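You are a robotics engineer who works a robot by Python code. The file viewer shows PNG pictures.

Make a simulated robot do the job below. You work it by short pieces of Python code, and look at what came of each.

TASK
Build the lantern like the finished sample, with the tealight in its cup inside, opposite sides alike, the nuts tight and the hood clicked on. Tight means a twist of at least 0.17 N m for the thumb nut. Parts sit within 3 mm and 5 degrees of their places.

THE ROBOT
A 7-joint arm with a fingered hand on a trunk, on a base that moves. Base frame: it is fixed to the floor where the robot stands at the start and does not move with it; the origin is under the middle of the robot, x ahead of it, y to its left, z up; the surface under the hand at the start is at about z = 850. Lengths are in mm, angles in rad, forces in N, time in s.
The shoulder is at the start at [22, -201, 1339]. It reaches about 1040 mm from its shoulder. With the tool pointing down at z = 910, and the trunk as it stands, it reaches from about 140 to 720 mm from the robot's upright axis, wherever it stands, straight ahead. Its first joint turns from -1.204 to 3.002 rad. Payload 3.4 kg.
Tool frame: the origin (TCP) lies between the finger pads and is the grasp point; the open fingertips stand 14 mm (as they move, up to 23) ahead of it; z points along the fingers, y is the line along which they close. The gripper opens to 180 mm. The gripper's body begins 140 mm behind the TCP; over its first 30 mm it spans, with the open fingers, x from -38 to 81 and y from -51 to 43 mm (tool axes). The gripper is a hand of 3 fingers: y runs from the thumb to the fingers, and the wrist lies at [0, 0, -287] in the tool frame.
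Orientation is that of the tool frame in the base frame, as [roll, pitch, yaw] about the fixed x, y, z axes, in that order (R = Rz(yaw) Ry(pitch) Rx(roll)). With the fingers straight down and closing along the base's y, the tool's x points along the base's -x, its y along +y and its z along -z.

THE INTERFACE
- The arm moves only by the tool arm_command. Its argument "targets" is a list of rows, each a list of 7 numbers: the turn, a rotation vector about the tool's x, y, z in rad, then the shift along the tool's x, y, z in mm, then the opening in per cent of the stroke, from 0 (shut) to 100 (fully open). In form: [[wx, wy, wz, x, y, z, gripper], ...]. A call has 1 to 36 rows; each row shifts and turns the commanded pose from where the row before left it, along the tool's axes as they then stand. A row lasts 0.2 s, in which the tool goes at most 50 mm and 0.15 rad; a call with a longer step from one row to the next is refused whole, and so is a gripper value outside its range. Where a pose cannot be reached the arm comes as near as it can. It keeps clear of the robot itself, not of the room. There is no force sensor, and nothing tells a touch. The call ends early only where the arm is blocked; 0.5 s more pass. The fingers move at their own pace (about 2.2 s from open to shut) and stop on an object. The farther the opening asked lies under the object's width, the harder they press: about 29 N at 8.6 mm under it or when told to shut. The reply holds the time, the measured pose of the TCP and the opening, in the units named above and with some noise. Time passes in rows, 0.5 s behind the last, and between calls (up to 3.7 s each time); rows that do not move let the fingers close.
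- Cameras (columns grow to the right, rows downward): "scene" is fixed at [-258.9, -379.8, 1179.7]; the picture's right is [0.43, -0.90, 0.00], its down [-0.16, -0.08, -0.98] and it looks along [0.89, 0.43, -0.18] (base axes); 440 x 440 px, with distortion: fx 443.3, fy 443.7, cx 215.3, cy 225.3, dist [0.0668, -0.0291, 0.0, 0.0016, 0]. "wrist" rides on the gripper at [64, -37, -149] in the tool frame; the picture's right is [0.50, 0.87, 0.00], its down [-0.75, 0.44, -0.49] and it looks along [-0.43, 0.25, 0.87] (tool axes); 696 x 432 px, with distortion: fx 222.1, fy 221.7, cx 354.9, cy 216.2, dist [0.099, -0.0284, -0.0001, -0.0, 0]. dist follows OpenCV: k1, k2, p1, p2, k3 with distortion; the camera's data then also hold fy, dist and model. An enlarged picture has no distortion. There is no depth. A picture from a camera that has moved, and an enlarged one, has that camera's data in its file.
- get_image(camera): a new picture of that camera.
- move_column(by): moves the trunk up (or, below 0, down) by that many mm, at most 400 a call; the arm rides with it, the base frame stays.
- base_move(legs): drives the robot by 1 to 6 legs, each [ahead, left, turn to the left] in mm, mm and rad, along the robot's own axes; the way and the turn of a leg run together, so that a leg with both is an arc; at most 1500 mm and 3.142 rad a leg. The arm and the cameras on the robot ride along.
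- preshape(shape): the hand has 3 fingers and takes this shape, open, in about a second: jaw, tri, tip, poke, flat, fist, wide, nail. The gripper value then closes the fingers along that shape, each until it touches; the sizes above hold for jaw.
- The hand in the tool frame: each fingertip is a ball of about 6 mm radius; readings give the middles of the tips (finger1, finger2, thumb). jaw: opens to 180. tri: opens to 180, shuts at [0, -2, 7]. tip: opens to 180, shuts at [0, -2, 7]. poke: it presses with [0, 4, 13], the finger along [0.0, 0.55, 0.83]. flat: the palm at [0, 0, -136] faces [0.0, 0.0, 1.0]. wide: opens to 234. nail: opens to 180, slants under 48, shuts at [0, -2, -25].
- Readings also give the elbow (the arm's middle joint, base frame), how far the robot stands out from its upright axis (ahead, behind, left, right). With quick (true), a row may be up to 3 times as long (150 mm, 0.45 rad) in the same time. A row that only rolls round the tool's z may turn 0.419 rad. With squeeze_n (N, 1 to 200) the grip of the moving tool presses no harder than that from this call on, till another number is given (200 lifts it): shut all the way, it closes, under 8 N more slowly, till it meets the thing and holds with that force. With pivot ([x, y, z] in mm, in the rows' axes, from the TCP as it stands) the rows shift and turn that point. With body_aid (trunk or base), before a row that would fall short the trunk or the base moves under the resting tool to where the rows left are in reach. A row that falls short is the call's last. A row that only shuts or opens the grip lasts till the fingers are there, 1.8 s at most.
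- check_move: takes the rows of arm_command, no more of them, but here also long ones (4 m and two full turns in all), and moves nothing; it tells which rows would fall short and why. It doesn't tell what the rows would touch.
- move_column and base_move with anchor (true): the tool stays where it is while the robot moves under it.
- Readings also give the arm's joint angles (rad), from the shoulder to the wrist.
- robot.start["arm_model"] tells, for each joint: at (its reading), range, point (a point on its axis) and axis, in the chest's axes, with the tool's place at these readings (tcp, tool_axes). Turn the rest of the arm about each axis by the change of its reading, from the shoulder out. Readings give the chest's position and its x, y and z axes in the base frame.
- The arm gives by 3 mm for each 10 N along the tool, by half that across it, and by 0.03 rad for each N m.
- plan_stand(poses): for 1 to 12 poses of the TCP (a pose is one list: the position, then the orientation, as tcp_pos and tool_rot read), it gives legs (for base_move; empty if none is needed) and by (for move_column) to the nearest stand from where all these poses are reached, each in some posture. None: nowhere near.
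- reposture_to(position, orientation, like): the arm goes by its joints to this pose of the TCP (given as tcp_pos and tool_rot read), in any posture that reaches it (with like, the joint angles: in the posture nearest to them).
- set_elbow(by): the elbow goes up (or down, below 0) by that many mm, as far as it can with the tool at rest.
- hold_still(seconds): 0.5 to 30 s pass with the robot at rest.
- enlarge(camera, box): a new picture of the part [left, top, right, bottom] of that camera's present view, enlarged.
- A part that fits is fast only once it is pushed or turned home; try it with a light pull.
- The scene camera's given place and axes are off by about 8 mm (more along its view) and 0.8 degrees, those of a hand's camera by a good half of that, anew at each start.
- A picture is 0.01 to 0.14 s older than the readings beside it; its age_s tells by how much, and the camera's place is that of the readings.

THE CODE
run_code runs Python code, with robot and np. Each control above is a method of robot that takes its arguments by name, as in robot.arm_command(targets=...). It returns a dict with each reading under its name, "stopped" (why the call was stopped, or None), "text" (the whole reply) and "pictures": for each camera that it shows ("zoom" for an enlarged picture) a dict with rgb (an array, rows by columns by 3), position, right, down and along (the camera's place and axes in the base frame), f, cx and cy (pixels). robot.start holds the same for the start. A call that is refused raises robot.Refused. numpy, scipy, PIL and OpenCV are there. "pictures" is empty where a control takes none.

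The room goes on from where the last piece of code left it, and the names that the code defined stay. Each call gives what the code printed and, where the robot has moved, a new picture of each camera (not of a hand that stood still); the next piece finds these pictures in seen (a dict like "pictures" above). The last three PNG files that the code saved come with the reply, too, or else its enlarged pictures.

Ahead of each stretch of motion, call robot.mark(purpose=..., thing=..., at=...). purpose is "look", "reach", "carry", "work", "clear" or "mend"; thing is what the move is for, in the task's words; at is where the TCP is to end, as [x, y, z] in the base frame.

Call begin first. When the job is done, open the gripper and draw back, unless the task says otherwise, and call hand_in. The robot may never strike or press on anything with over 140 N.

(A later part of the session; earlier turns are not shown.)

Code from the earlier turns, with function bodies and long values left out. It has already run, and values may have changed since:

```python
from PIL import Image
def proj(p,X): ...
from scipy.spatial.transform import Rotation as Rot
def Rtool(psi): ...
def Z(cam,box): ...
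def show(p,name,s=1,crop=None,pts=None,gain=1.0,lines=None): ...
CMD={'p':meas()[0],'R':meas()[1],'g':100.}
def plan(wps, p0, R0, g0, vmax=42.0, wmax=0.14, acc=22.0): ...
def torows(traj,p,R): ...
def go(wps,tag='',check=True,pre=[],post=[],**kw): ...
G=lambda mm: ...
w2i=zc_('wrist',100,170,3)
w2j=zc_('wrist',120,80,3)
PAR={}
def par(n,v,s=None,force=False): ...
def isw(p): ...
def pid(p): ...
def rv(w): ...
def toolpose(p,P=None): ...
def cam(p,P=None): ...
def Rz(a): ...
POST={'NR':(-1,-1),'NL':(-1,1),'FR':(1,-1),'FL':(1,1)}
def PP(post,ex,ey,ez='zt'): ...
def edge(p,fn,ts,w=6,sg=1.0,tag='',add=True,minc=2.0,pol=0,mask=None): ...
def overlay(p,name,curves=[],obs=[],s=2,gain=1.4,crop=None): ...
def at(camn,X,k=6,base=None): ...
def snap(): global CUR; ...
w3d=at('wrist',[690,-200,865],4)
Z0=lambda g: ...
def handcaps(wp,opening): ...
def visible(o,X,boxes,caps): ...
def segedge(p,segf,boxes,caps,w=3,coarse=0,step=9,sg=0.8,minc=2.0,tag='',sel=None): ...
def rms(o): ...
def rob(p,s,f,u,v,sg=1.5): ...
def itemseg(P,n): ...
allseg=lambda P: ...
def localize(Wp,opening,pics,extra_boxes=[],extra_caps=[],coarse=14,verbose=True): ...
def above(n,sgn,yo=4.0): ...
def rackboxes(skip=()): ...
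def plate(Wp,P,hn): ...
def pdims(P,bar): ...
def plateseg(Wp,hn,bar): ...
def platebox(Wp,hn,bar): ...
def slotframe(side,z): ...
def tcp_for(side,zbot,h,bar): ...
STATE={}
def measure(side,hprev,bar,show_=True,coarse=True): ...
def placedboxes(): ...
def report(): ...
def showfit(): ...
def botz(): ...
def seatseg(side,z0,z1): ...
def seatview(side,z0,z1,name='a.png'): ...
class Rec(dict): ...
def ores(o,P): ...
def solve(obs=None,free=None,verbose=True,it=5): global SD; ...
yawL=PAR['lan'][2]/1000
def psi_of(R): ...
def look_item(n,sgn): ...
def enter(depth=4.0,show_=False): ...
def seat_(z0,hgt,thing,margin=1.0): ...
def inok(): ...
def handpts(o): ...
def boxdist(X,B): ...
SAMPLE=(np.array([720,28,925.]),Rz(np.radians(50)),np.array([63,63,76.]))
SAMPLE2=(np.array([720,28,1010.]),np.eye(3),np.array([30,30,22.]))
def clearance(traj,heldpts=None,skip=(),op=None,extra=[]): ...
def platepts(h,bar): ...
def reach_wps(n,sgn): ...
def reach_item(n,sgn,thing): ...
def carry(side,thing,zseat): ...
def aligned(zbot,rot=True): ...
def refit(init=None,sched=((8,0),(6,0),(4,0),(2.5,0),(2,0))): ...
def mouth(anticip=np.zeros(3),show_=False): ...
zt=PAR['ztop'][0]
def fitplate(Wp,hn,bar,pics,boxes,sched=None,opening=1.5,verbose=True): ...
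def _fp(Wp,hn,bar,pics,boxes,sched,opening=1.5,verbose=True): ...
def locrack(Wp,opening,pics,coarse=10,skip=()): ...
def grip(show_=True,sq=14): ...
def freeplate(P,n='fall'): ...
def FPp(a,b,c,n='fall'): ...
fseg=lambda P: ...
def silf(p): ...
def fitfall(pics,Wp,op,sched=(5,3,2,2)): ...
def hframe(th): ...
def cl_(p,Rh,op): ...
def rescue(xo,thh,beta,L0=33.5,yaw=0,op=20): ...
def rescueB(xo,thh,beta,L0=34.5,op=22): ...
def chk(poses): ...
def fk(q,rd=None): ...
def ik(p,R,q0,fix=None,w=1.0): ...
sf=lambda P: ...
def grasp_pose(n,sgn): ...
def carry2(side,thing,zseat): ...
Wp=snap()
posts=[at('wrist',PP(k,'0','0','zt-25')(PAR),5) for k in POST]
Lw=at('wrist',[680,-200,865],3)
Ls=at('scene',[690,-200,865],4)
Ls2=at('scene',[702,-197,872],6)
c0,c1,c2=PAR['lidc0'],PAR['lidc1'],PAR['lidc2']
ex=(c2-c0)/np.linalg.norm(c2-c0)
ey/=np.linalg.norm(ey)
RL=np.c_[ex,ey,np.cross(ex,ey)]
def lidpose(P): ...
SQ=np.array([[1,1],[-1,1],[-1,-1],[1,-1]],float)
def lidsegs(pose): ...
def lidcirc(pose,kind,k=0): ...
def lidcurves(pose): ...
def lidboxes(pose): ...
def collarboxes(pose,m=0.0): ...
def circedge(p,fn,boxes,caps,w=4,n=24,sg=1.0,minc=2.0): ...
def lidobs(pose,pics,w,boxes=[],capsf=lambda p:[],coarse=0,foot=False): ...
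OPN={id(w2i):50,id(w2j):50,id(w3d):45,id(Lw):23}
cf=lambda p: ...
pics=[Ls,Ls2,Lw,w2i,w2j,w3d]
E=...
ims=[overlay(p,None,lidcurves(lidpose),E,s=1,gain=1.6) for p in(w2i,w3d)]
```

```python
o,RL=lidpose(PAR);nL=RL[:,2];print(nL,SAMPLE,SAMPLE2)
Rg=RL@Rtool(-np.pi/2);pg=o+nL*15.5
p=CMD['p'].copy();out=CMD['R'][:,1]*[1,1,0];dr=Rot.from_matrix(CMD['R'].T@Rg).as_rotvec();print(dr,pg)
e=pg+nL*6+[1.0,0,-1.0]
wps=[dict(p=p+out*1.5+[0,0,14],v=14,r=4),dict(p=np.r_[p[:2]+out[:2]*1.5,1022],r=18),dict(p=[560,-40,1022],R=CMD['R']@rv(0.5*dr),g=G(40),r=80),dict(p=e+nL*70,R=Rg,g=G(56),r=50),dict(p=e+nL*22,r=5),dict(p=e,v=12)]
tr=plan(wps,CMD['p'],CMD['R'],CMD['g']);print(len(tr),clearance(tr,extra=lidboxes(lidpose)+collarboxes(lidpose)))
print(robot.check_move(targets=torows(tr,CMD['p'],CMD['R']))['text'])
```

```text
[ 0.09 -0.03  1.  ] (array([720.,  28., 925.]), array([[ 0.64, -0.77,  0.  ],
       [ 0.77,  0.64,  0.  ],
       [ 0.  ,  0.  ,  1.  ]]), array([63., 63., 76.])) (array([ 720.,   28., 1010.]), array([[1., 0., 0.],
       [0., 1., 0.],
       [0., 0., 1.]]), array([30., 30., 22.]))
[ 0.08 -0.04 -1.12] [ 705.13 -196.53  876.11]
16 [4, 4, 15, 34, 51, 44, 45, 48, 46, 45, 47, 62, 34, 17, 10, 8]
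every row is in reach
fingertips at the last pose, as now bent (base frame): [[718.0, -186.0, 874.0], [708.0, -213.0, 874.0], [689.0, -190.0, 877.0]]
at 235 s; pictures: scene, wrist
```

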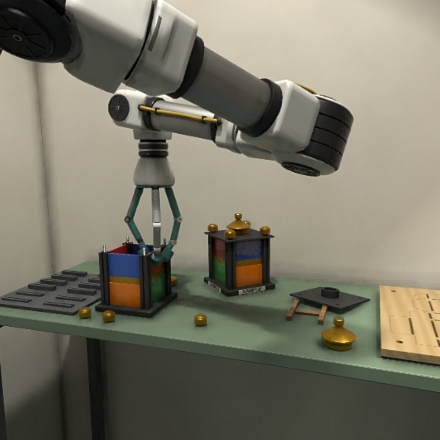

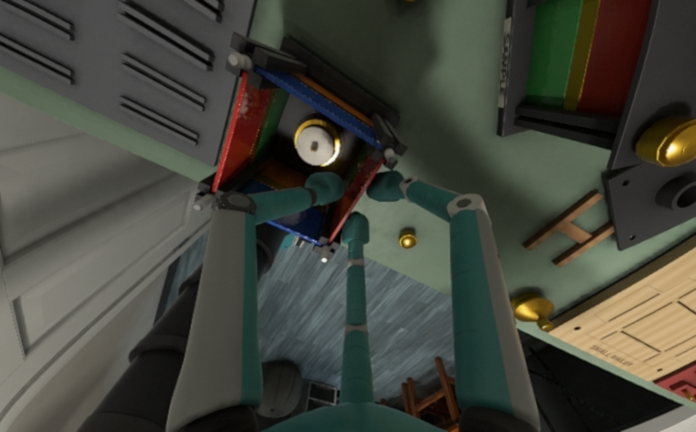

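```python
robot.mark(purpose='reach',thing='lid',at=pg.round(1).tolist())
go(wps,'reach lid')
Wp=snap();o,RL=lidpose(PAR)
La=at('wrist',o,2);Lh=[at('wrist',o+RL@np.r_[SQ[k]*50,0],5) for k in range(4)];Lsc=at('scene',o+[0,0,8],4)
cf=lambda p:handcaps(p,56) if isw(p) else handcaps(Wp,56)
for w,c in((3,8),(4,0),(2.5,0)):
    E=lidobs(lidpose,[La]+Lh,w,[],cf,coarse=c);solve(E,[pid(Wp)],False)
print(PAR[pid(Wp)],[rms(e) for e in E]);pt,Rt=toolpose(Wp)
print('tool err',pt-CMD['p'],'rot',Rot.from_matrix(Rt.T@Rg).as_rotvec()*1000,'to go',Rt.T@(pg-pt))
overlay(La,'a.png',lidcurves(lidpose),E,s=1.5,gain=1.6);overlay(Lsc,'b.png',lidcurves(lidpose),s=2)
```

```text
t 238.6 tcp [ 707.8 -195.3  883.3] err [1.11 1.44 2.22] rot err mrad [ 3.99  2.3  -2.32] open 55.7 stopped None q [1.03, 0.974, -1.131, 1.276, 1.36, -1.531, 0.785]
[ 0.3  -0.18  0.08  0.66  0.47 -0.41] [(54, 0.68), (12, 0.47), (7, 0.17), (27, 0.28), (30, 0.39), (16, 0.79), (9, 0.47), (8, 0.28), (20, 0.56), (12, 0.66), (10, 0.1), (7, 1.62), (13, 0.25), (13, 0.67), (13, 0.64), (8, 0.18), (7, 0.32)]
tool err [1.32 1.35 0.54] rot [-1.71 -2.46  0.44] to go [-2.07 -1.76  5.71]
at 239 s; pictures: scene, wrist, a.png, b.png
```

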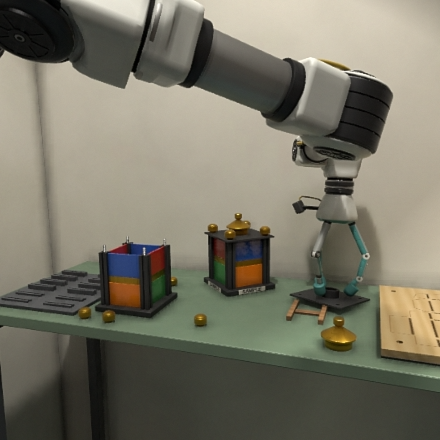

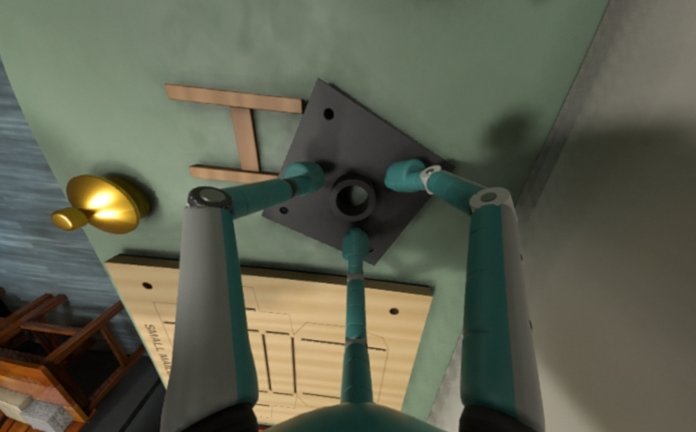

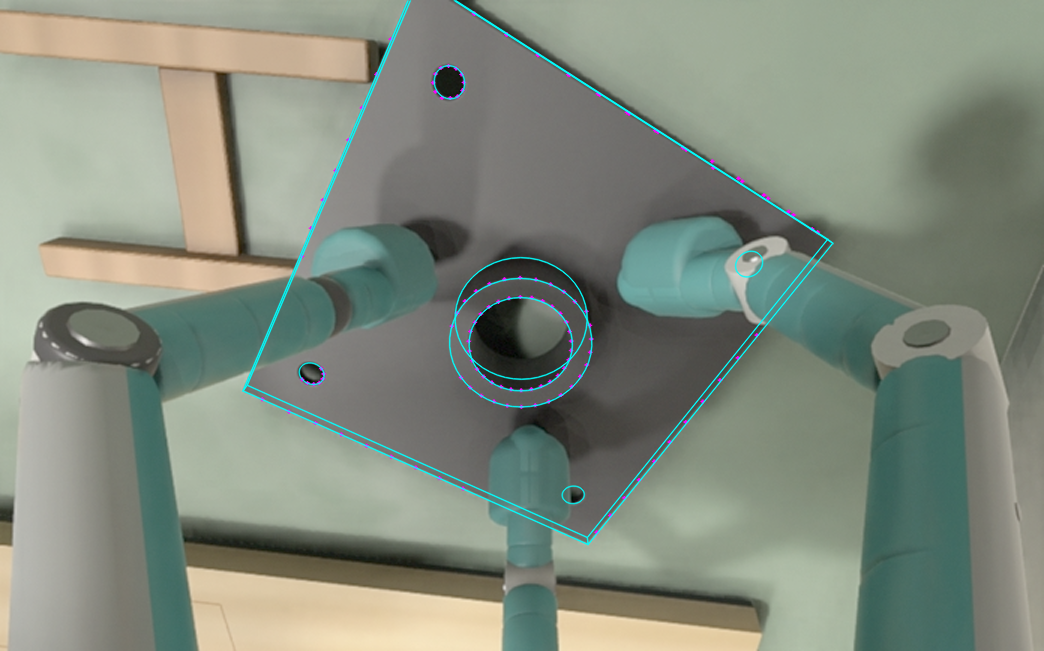

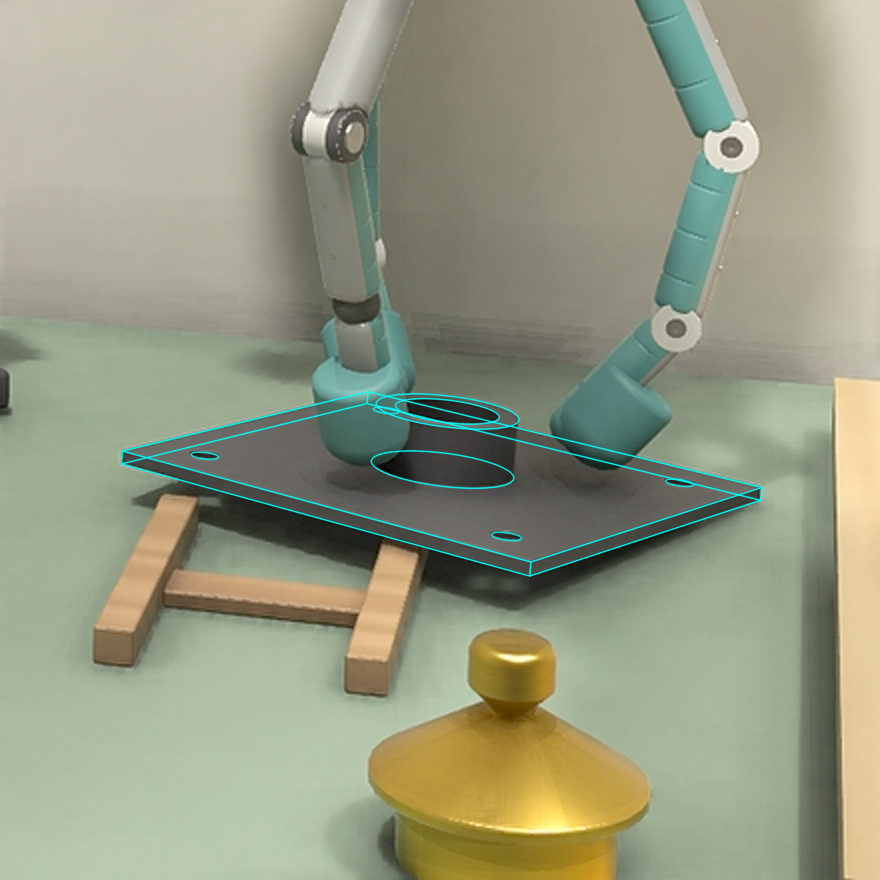

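```python
HOODV=[at('wrist',[485.5,-253.5,878],4),at('scene',[485.5,-253.5,878],6)]
RESTV=[at('wrist',[600,-170,857],2.5),at('scene',[600,-170,857],4)]
d=pg+nL*0.7-pt
r=go([dict(p=CMD['p']+d,v=5,g=G(48))],'grip lid',post=[Z0(0)],squeeze_n=18);print(r['fingertips'])
def lidheld(Wp,hn):
    def pose(P):
        pt,Rt=toolpose(Wp,P);h=P[hn]
        return pt+Rt@h[:3],Rt@rv(h[3:]/1000)@Rtool(-np.pi/2).T
    return pose
def lidmeasure(h0,opening=35,world=False,coarse=8,boxes=[]):
    Wp=snap();hn='h_'+pid(Wp);par(hn,h0,[2,2,2,40,40,40],force=True);pose=lidheld(Wp,hn);o,R=pose(PAR)
    La=at('wrist',o,2);Lh=[at('wrist',o+R@np.r_[SQ[k]*50,0],5) for k in range(4)];Lc=at('wrist',o+R@[0,0,14],5)
    cf=lambda p:handcaps(Wp,opening)
    for w,c in((3,coarse),(4,0),(2.5,0),(2,0)):
        E=lidobs(pose,[La,Lc]+Lh,w,[],cf,coarse=c);solve(E,[hn],False)
    print('lid in hand',PAR[hn],[rms(e) for e in E])
    STATE.update(W=Wp,hn=hn,pose=pose,EW=E,pics=[La,Lc]+Lh);return Wp
Wp=lidmeasure([0,0,16,0,0,0])
overlay(STATE['pics'][0],'a.png',lidcurves(STATE['pose']),STATE['EW'],s=1.5,gain=1.6);Lsc=at('scene',o+[0,0,8],4);overlay(Lsc,'b.png',lidcurves(lidpose),s=2)
```

```text
t 241.6 tcp [ 704.2 -198.   877.9] err [ 0.32 -0.09  1.63] rot err mrad [ 3.99  2.3  -2.32] open 34.3 stopped None q [1.016, 0.983, -1.129, 1.286, 1.36, -1.52, 0.787]
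[[21.2, 12.0, 6.3], [-19.3, 11.1, 7.1], [0.1, -20.3, 6.2]]
lid in hand [ 0.82  1.84 14.82 11.61  0.12 16.12] [(51, 0.45), (12, 0.19), (5, 0.74), (27, 0.34), (30, 0.34), (9, 0.3), (28, 0.29), (30, 0.52), (13, 0.94), (6, 0.21), (8, 0.57), (15, 0.46), (10, 1.37), (9, 0.33), (11, 0.31), (10, 0.49), (14, 0.33), (6, 0.21), (11, 0.27), (9, 0.55)]
at 242 s; pictures: scene, wrist, a.png, b.png
```

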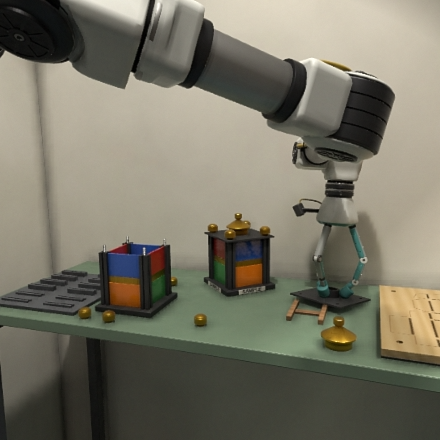

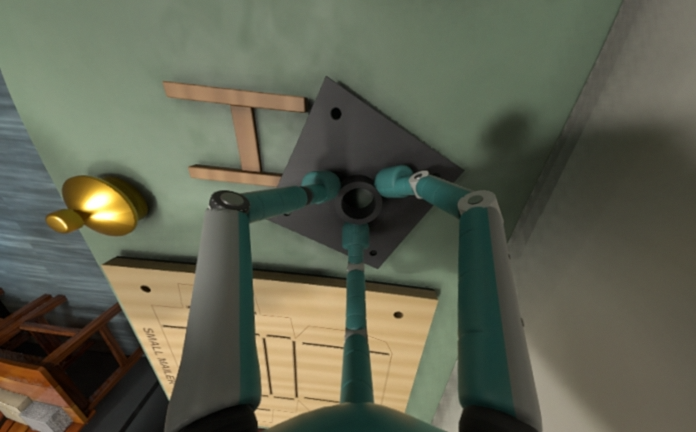

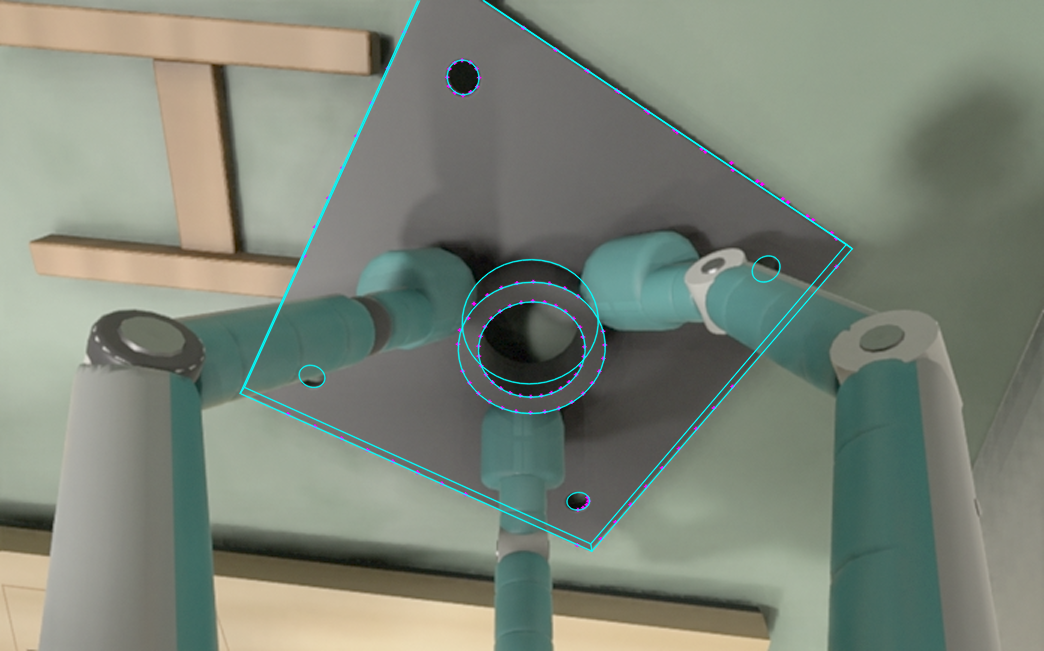

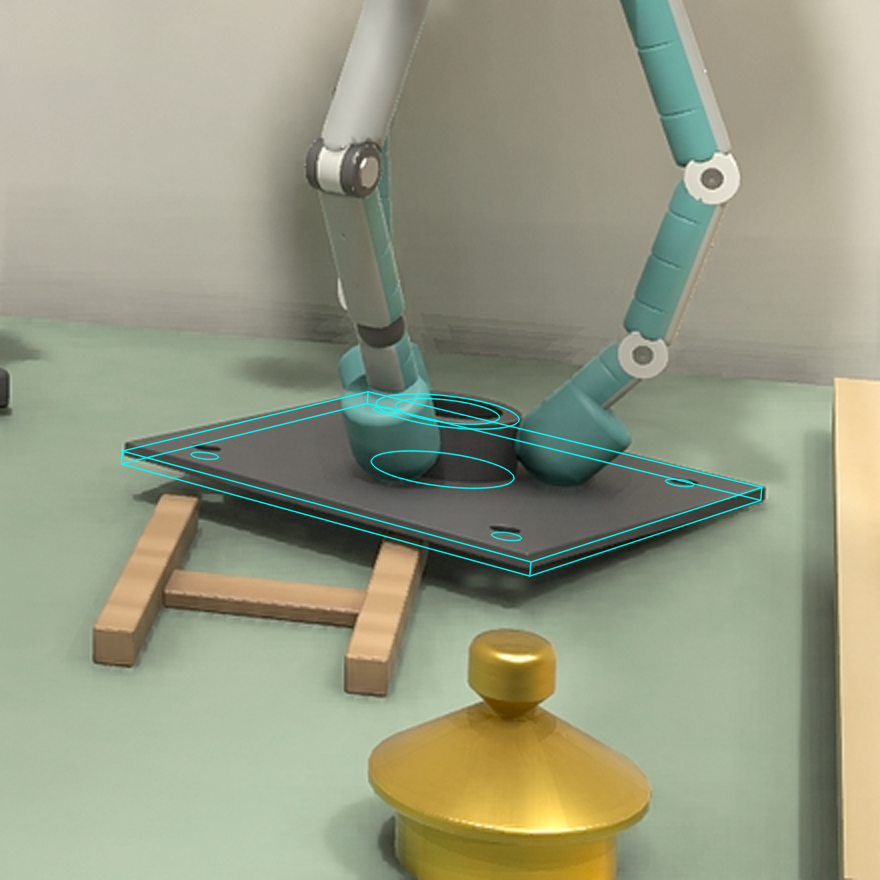

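```python
h=PAR[STATE['hn']].copy();STATE['hlid']=h
def lid_tcp(zbot,h):
    Rt=Rz(yawL)@Rtool(-np.pi/2)@rv(h[3:]/1000).T
    return np.r_[PAR['lan'][:2],zbot+PAR['lt'][0]]-Rt@h[:3],Rt
def lidpts(h):
    Rh=rv(h[3:]/1000)@Rtool(-np.pi/2).T;w=PAR['lhw'][0];u=np.linspace(-w,w,13)
    X=np.array([[a,b,-2] for a in u for b in u])@Rh.T+h[:3];return np.c_[X,np.full(len(X),2.)]
pT,RT=lid_tcp(996.6,h);pT=pT+[0.6,-0.3,-0.8]
p=CMD['p'].copy();dr=Rot.from_matrix(CMD['R'].T@RT).as_rotvec()
wps=[dict(p=p+[0,0,20],v=9,r=5),dict(p=p+[-8,0,75],v=30,r=40),dict(p=[545,-120,1040],R=CMD['R']@rv(0.6*dr),v=36,r=90),dict(p=pT+[0,0,24],R=RT,v=36,r=14),dict(p=pT,v=9)]
tr=plan(wps,CMD['p'],CMD['R'],0);cl=clearance(tr,lidpts(h),op=35);print(len(tr),cl);assert min(cl[:-3])>=15
robot.mark(purpose='carry',thing='lid',at=lid_tcp(zt,h)[0].round(1).tolist())
r=go(wps,'carry lid');print(r['fingertips'])
Wp=lidmeasure(h)
overlay(STATE['pics'][0],'a.png',lidcurves(STATE['pose']),STATE['EW'],s=1.5,gain=1.6)
Lsc=at('scene',np.r_[PAR['lan'][:2],995],4);overlay(Lsc,'b.png',lidcurves(STATE['pose']),s=2)
```

```text
21 [58, 61, 67, 73, 73, 68, 59, 58, 60, 52, 40, 33, 37, 38, 28, 28, 28, 27, 19, 11, 4]
t 247.0 tcp [ 509.4  175.2 1016.4] err [0.38 1.97 2.2 ] rot err mrad [ 0.46  6.12 -1.29] open 33.5 stopped None q [1.267, 0.733, -1.337, 2.244, 1.395, -1.731, 1.543]
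[[21.1, 13.5, 7.6], [-17.5, 12.9, 6.7], [0.1, -18.9, 6.0]]
lid in hand [ 1.25  3.02 15.01 18.71 -5.59 17.06] [(51, 0.48), (12, 1.07), (8, 0.34), (25, 0.26), (30, 0.27), (9, 0.38), (27, 0.28), (30, 0.52), (15, 0.69), (6, 0.14), (8, 0.61), (20, 0.41), (11, 0.67), (8, 0.38), (11, 0.27), (10, 0.63), (14, 0.21), (8, 1.27), (11, 0.19), (7, 0.56)]
at 247 s; pictures: scene, wrist, a.png, b.png
```

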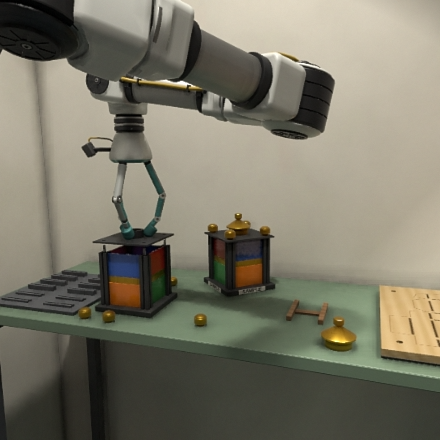

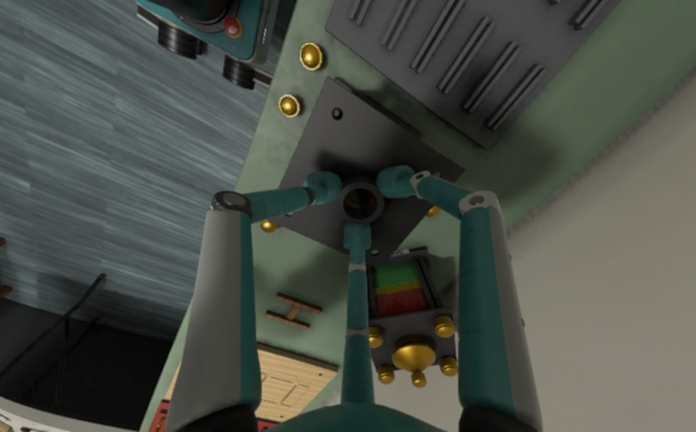

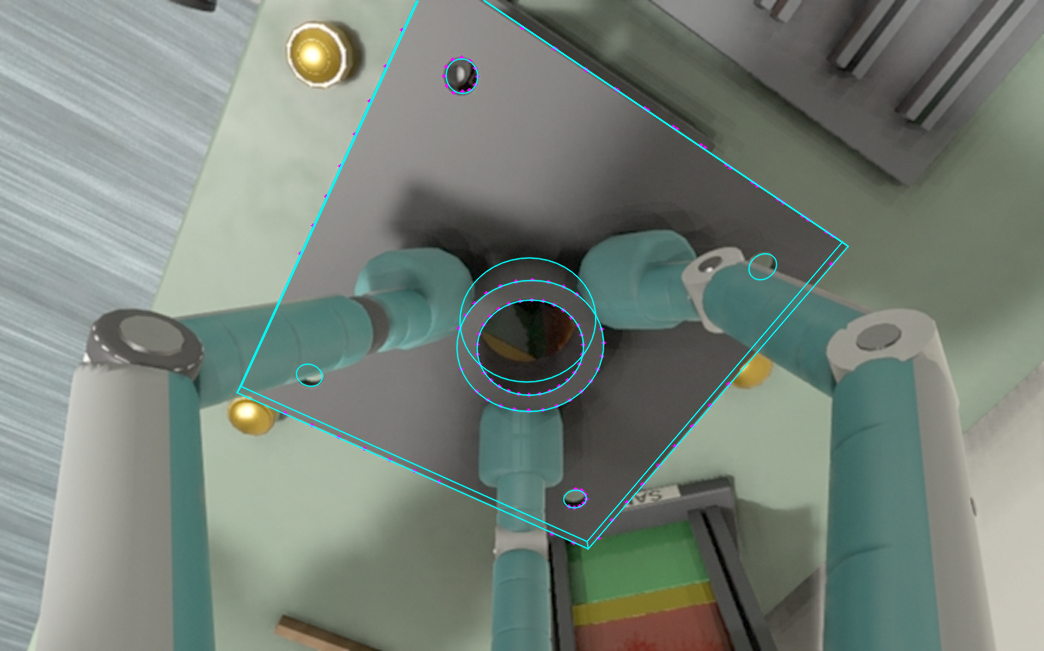

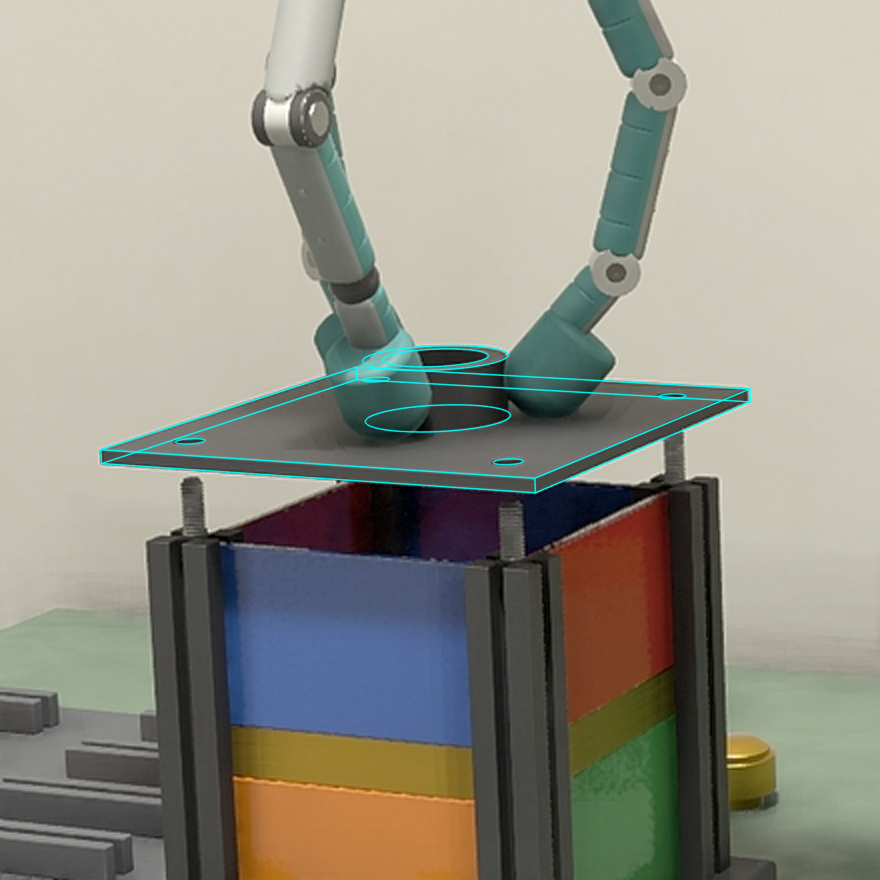

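```python
def studc(k,z,r): return lambda P,t:PP(k,'0','0','0')(P)+[0,0,z]+r*np.c_[np.cos(t),np.sin(t),0*t]
def lidworld(verbose=True,extra=[]):
    Wp,hn,pose=STATE['W'],STATE['hn'],STATE['pose'];o,R=pose(PAR)
    S=[at('scene',o+R@[-45,30,0],6),at('scene',o+R@[20,-40,0],6)]
    for w in(4,2.5,2):
        E=lidobs(pose,S,w,[],lambda p:handcaps(Wp,35));solve(E+STATE['EW']+extra,[hn,pid(Wp)],False)
    o,R=pose(PAR);Rl=Rz(yawL);c=np.r_[PAR['lan'][:2],zt+PAR['lt'][0]]
    pt,Rt=toolpose(Wp)
    print('pose',PAR[pid(Wp)],'tool err',pt-CMD['p'],[rms(e) for e in E]);print('lid vs seat',Rl.T@(o-c),'rot',Rot.from_matrix(Rl.T@R).as_rotvec()*1000,'h',PAR[hn])
    STATE['S']=S;STATE['ES']=E;return S
S=lidworld()
o,R=STATE['pose'](PAR);T_=np.linspace(0,2*np.pi,49)
hv=at('wrist',PP('NL','0','0','zt+20')(PAR),6);hv2=Z('wrist',[*(proj(cam(Wp),PP('NL','0','0','zt+22')(PAR))[0]-[20,12.5]),*(proj(cam(Wp),PP('NL','0','0','zt+22')(PAR))[0]+[20,12.5])])
u,v=proj(cam(hv),PP('NL','0','0','zt+22')(PAR))[0].astype(int)
cs=[studc('NL',zt+15.08,1.9)(PAR,T_),studc('NL',zt+13.8,3)(PAR,T_)]+[lidcirc(STATE['pose'],k,1)(PAR,T_) for k in('hole','holeb')]
a=overlay(hv,None,cs,s=5,gain=1.8,crop=(u-60,v-60,u+60,v+60));b=show(hv,None,5,crop=(u-60,v-60,u+60,v+60),gain=1.8);Image.fromarray(np.hstack([a,b])).save('a.png')
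overlay(S[0],'b.png',lidcurves(STATE['pose'])+[studc(k,zt+13.8,3)(PAR,T_) for k in POST],STATE['ES'],s=2)
NUT3=[at('wrist',np.r_[x,y,862],6) for x,y in((407,172),(405,232),(467,0),(660,175))]
Image.fromarray(np.vstack([np.hstack([show(p,None,1,gain=1.3) for p in NUT3[i:i+2]]) for i in(0,2)])).save('c.png')
```

```text
pose [-0.24  0.27 -0.15  0.4  -0.88  0.55] tool err [0.08 1.41 1.21] [(41, 0.19), (12, 0.35), (12, 0.37), (16, 0.09), (16, 0.17), (45, 0.23), (12, 0.28), (12, 0.32), (16, 0.23), (16, 0.07)]
lid vs seat [ 1.93  1.55 20.33] rot [-0.79  8.73 -0.92] h [ 1.24  3.03 15.02 17.73 -5.35 16.79]
at 247 s; pictures: a.png, b.png, c.png
```

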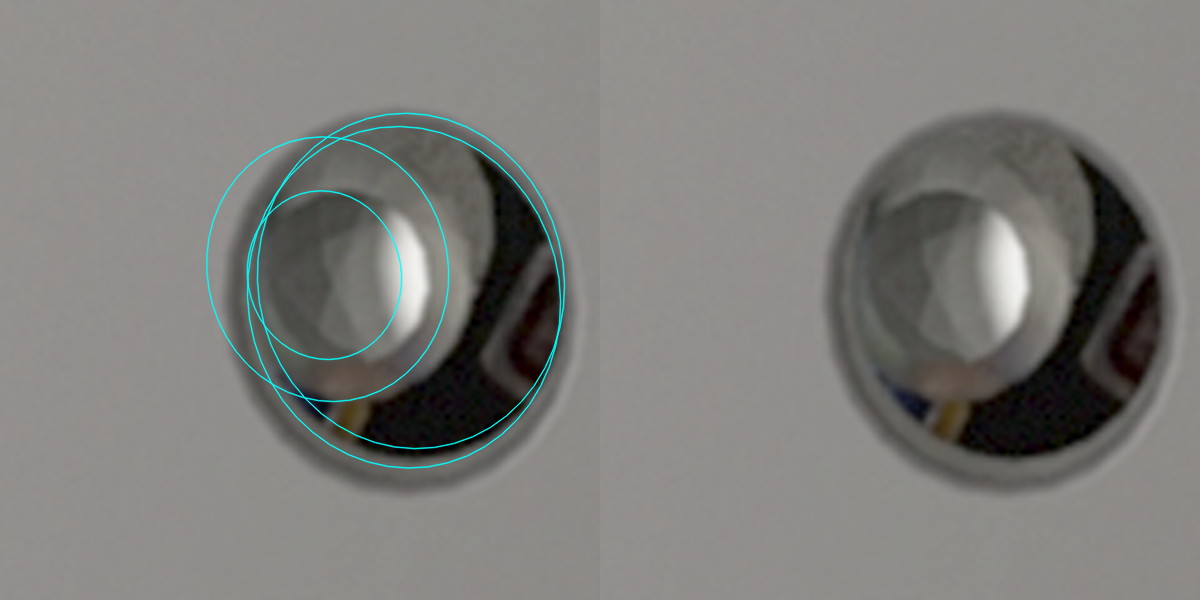

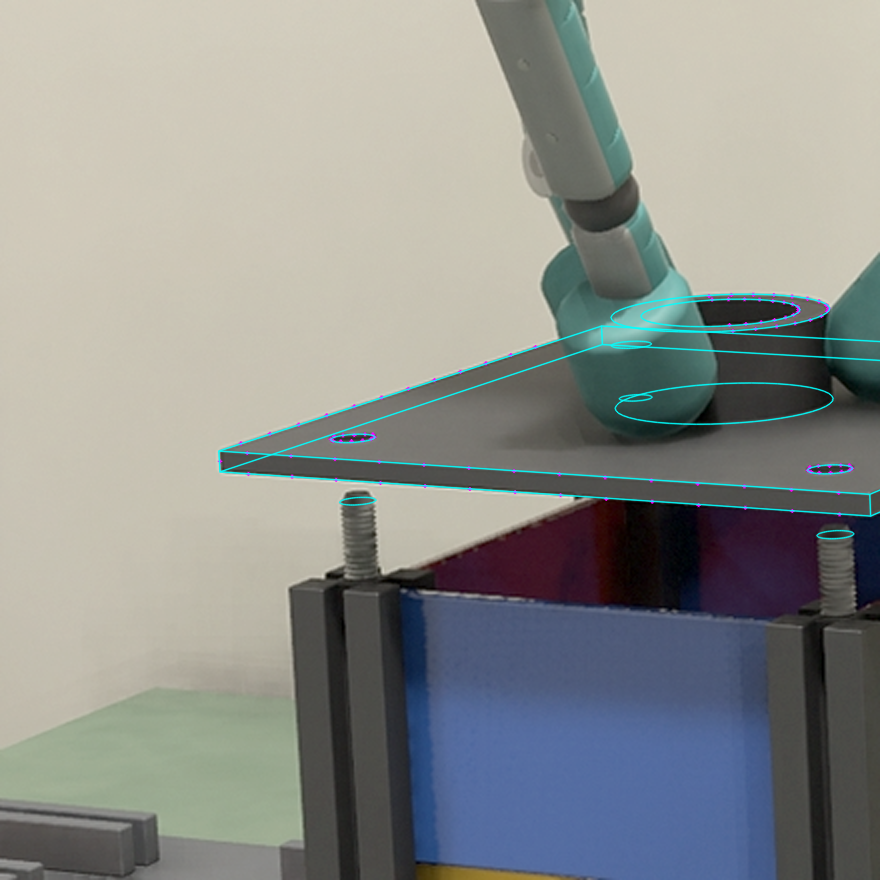

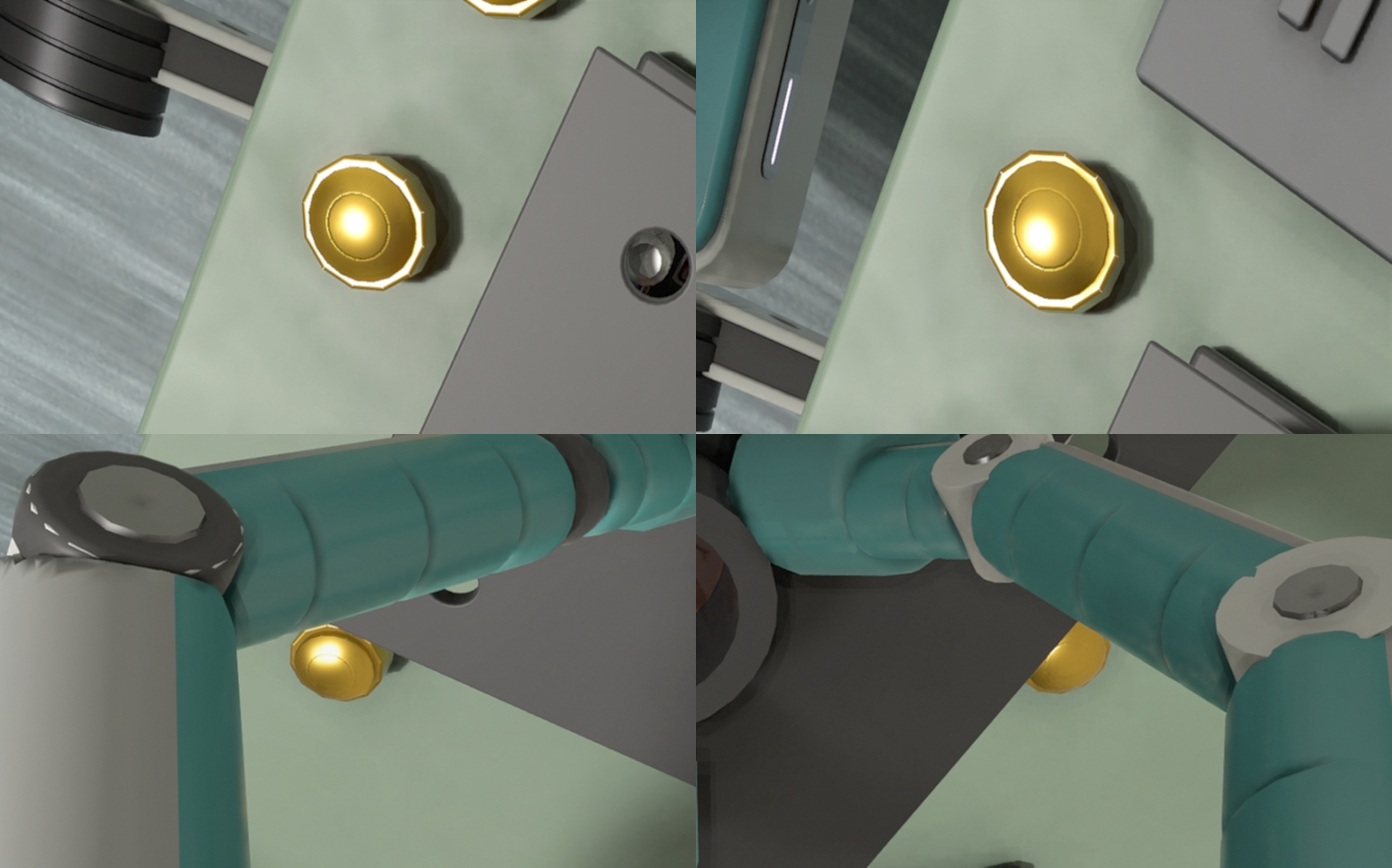

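```python
def lid_goal(zbot,corr=np.zeros(3),rot=True):
    Wp=STATE['W'];o,R=STATE['pose'](PAR);o=o+corr;pt,Rt=toolpose(Wp);pt=pt+corr
    D=Rz(yawL)@R.T if rot else np.eye(3);c=np.r_[PAR['lan'][:2],zbot+PAR['lt'][0]]
    return CMD['p']+(c+D@(pt-o))-pt,D@CMD['R']
corr=-0.55*np.array([0.81,0.59,0])
p1,R1=lid_goal(zt+17.5,corr);p2_,_=lid_goal(zt+11.5,corr);print(p1-CMD['p'])
go([dict(p=p1,R=R1,v=3,r=1),dict(p=p2_,v=3.5)],'lid on studs')
h0=PAR[STATE['hn']].copy();Wp=lidmeasure(h0);S=lidworld();print('shift',PAR[STATE['hn']]-h0)
hv=at('wrist',PP('NL','0','0','zt+15')(PAR),6);u,v=proj(cam(hv),PP('NL','0','0','zt+15')(PAR))[0].astype(int)
show(hv,'a.png',4,crop=(u-60,v-60,u+60,v+60),gain=1.8)
Lsc=at('scene',np.r_[PAR['lan'][:2],985],4);show(Lsc,'b.png',2,gain=1.4)
```

```text
[-1.44 -1.45 -2.86]
t 247.9 tcp [ 506.7  172.2 1006. ] err [-0.88  0.42  0.66] rot err mrad [-1.77  2.56 -1.21] open 32.8 stopped None q [1.251, 0.738, -1.351, 2.255, 1.363, -1.723, 1.548]
lid in hand [ 1.18  2.97 15.16  6.1  -6.62 20.57] [(51, 0.5), (12, 0.64), (8, 0.83), (25, 0.25), (30, 0.23), (9, 0.36), (25, 0.24), (30, 0.44), (15, 0.55), (6, 0.15), (7, 0.55), (20, 0.31), (12, 1.09), (8, 0.39), (9, 0.26), (10, 0.72), (14, 0.37), (8, 0.81), (10, 0.18), (7, 0.53)]
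pose [-0.39  1.01  0.73 -1.08 -1.05  0.5 ] tool err [-1.35  2.49  0.29] [(10, 1.04), (3, 0.85), (4, 0.99), (10, 0.55), (10, 0.97), (19, 1.0), (3, 1.69), (5, 0.5), (10, 0.56), (10, 0.82)]
lid vs seat [-0.89  1.36 10.42] rot [ -6.78 -11.59  -4.61] h [ 1.17  2.97 15.18  5.21 -7.73 20.34]
shift [ -0.07  -0.06   0.16 -12.52  -2.38   3.55]
at 248 s; pictures: scene, wrist, a.png, b.png
```

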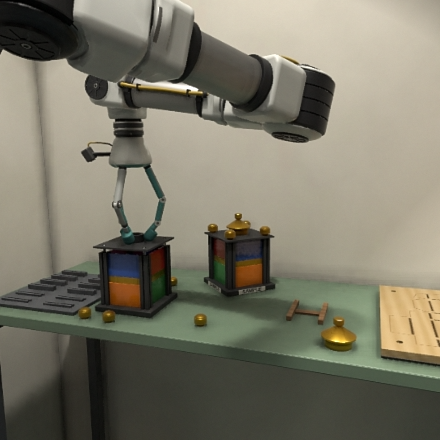

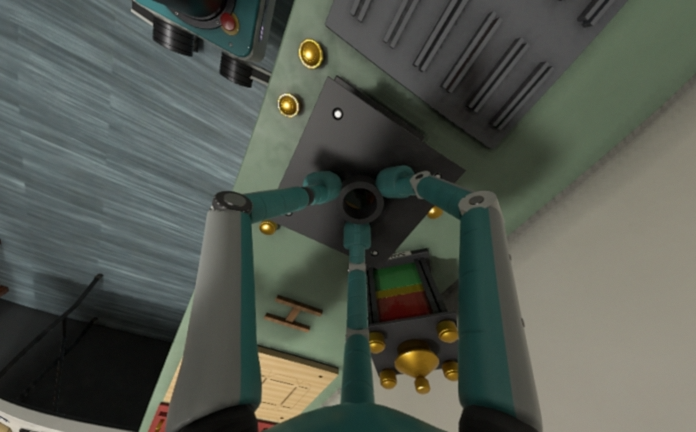

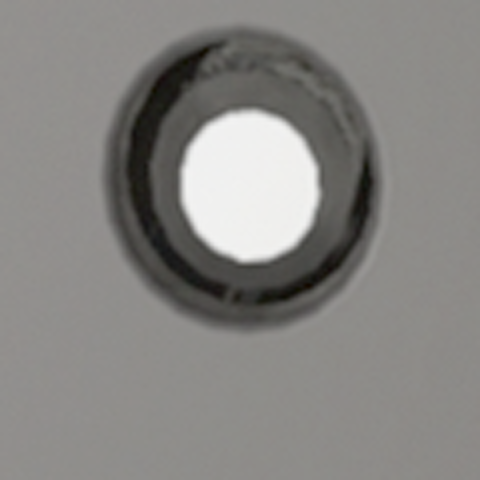

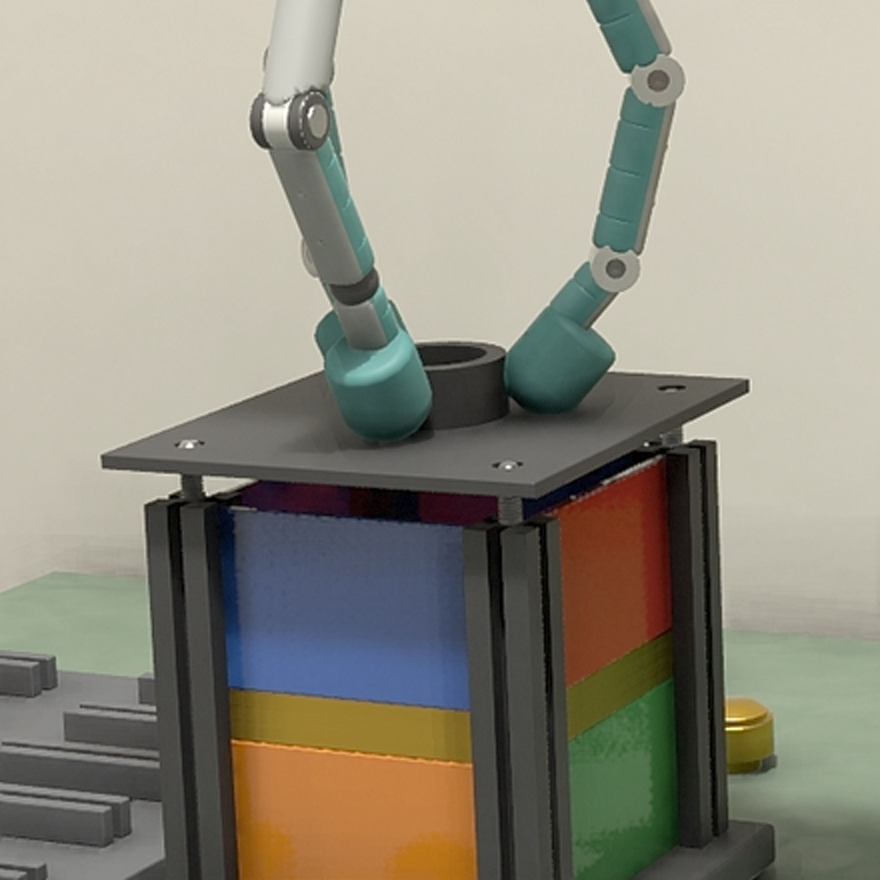

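```python
def lidworld(extra=[]):
    Wp,hn,pose=STATE['W'],STATE['hn'],STATE['pose'];o,R=pose(PAR)
    S=[at('scene',o+R@[-45,30,0],6),at('scene',o+R@[20,-40,0],6)]
    for w,c in((3,12),(4,0),(2.5,0),(2,0)):
        E=lidobs(pose,S,w,[],lambda p:handcaps(Wp,35),coarse=c);solve(E+STATE['EW']+extra,[hn,pid(Wp)],False)
    o,R=pose(PAR);Rl=Rz(yawL);c=np.r_[PAR['lan'][:2],zt+PAR['lt'][0]]
    pt,Rt=toolpose(Wp)
    print('pose',PAR[pid(Wp)],'tool err',pt-CMD['p'],[rms(e) for e in E]);print('lid vs seat',Rl.T@(o-c),'rot',Rot.from_matrix(Rl.T@R).as_rotvec()*1000,'h',PAR[hn])
    STATE['S']=S;STATE['ES']=E;return S
Wp=lidmeasure(PAR[STATE['hn']].copy());S=lidworld()
cs=lidcurves(STATE['pose'])+[studc(k,zt+15,1.9)(PAR,T_) for k in POST]
overlay(S[1],'b.png',cs,STATE['ES'],s=2.5)
hv=at('wrist',PP('FR','0','0','zt+15')(PAR),6);u,v=proj(cam(hv),PP('FR','0','0','zt+15')(PAR))[0].astype(int)
Image.fromarray(np.hstack([show(hv,None,4,crop=(u-60,v-60,u+60,v+60),gain=1.8),overlay(hv,None,cs,s=4,crop=(u-60,v-60,u+60,v+60),gain=1.8)])).save('a.png')
show(S[1],'c.png',2.5,gain=1.6)
```

```text
lid in hand [ 1.18  2.96 15.15  6.07 -6.57 20.62] [(51, 0.49), (12, 0.65), (8, 0.86), (25, 0.25), (30, 0.25), (9, 0.39), (25, 0.19), (30, 0.46), (15, 0.49), (6, 0.09), (7, 0.53), (20, 0.33), (12, 1.05), (8, 0.34), (10, 0.17), (10, 0.65), (14, 0.28), (8, 0.83), (9, 0.18), (7, 0.57)]
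pose [ 0.64 -0.12  1.9  -0.41 -1.31  0.86] tool err [-0.33  1.37  1.47] [(41, 0.23), (12, 0.39), (12, 0.43), (16, 0.23), (16, 0.08), (45, 0.35), (12, 0.34), (12, 0.49), (16, 0.13), (16, 0.06)]
lid vs seat [ 0.01  0.15 11.62] rot [ -5.34 -12.26  -4.15] h [ 1.18  2.97 15.16  4.85 -6.93 20.25]
at 248 s; pictures: b.png, a.png, c.png
```

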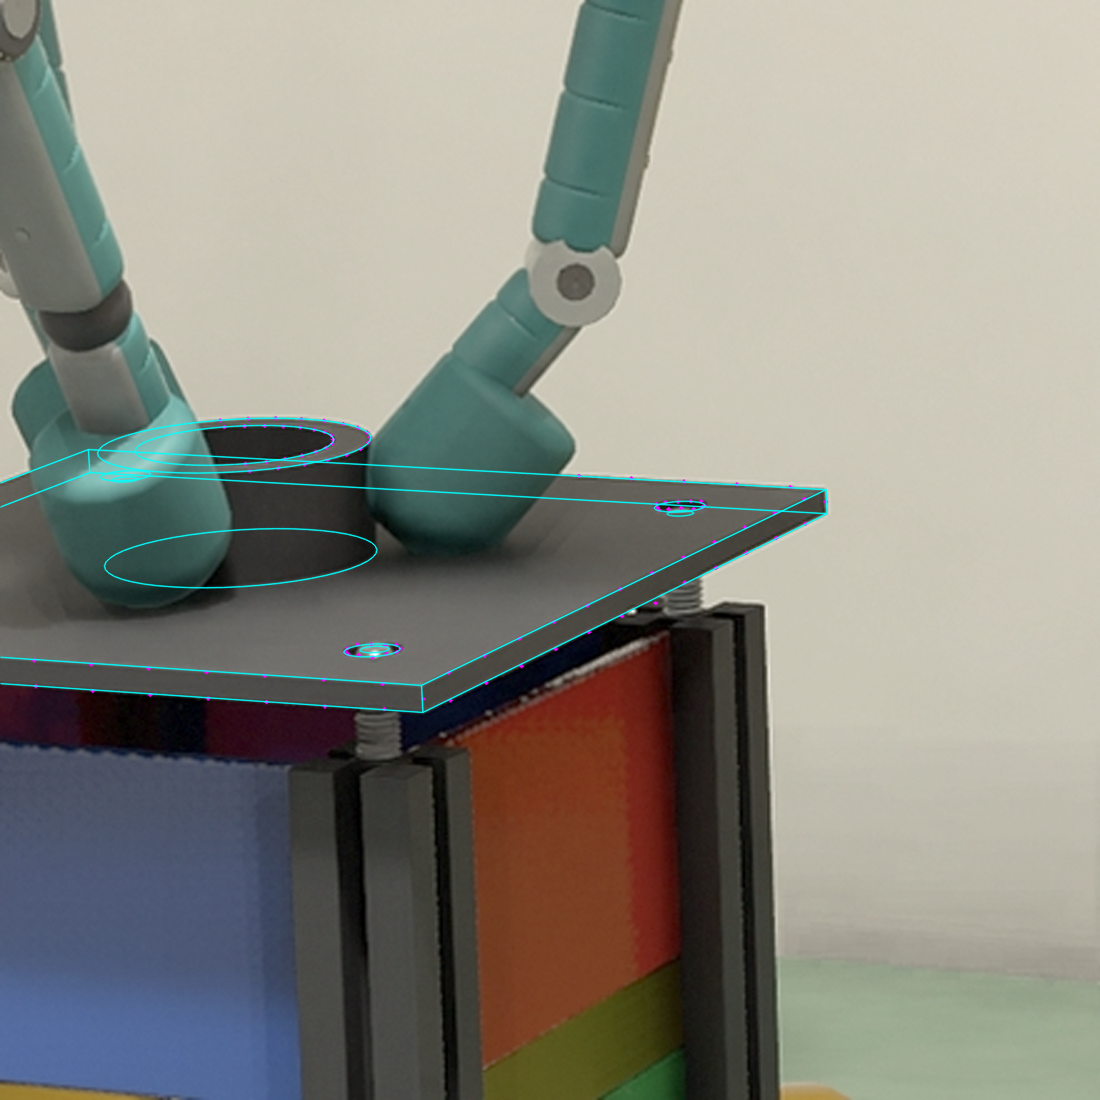

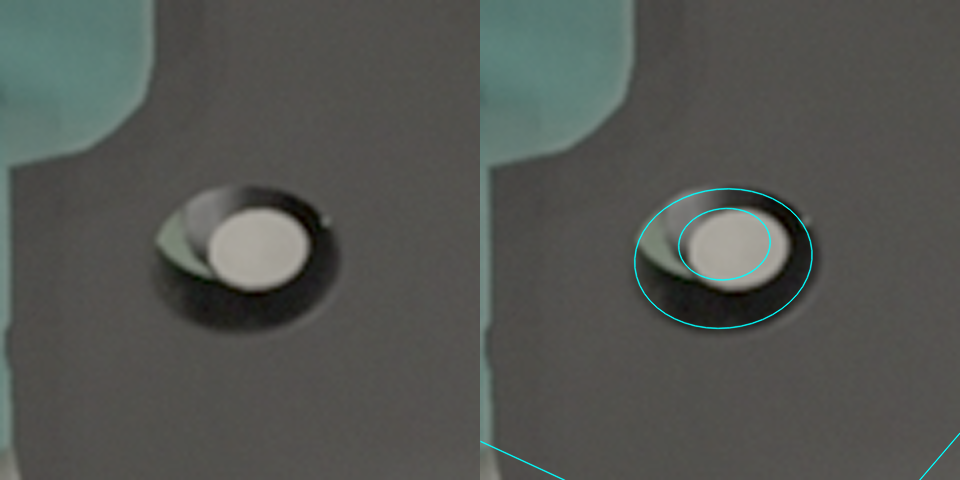

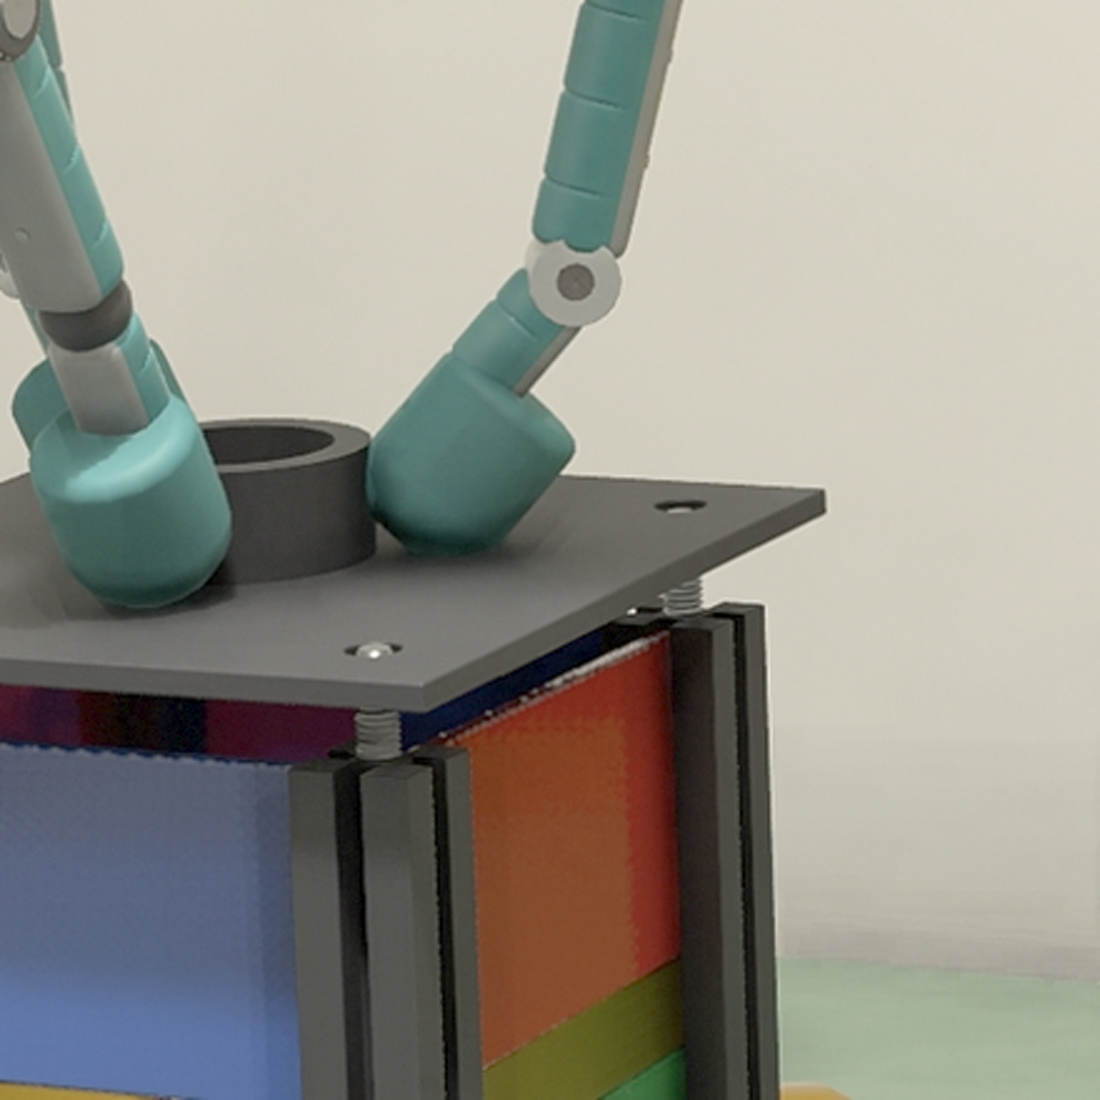

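```python
p=CMD['p'].copy();lat=0.35*np.array([0.81,0.59,0])
go([dict(p=p+lat+[0,0,-12.0],v=4)],'lid down')
h0=PAR[STATE['hn']].copy();Wp=lidmeasure(h0);S=lidworld();print('shift',PAR[STATE['hn']]-h0)
Lsc=at('scene',np.r_[PAR['lan'][:2],975],4);show(Lsc,'b.png',2,gain=1.4)
```

```text
t 249.0 tcp [506.8 172.9 995.9] err [-1.07  0.91  2.56] rot err mrad [-1.77  2.56 -1.21] open 32.8 stopped None q [1.234, 0.738, -1.365, 2.248, 1.335, -1.71, 1.541]
lid in hand [ 1.17  2.9  15.09 20.07  0.74 21.47] [(51, 0.49), (12, 1.57), (7, 0.45), (25, 0.31), (30, 0.26), (9, 0.14), (26, 0.18), (30, 0.52), (15, 0.65), (6, 0.05), (7, 0.52), (20, 0.38), (11, 0.42), (8, 0.11), (9, 0.17), (10, 0.81), (13, 0.05), (6, 0.68), (9, 0.14), (7, 0.51)]
pose [ 0.06 -0.27 -0.64 -0.37 -1.21  0.5 ] tool err [0.96 1.49 1.82] [(41, 0.28), (12, 0.58), (12, 0.32), (16, 0.1), (16, 0.08), (45, 0.38), (12, 0.34), (12, 1.0), (16, 0.12), (16, 0.09)]
lid vs seat [1.56 0.27 0.01] rot [ 1.2   0.5  -6.51] h [ 1.16  2.91 15.12 18.85  0.22 21.17]
shift [-0.02 -0.06 -0.03 14.    7.15  0.91]
at 249 s; pictures: scene, wrist, b.png
```

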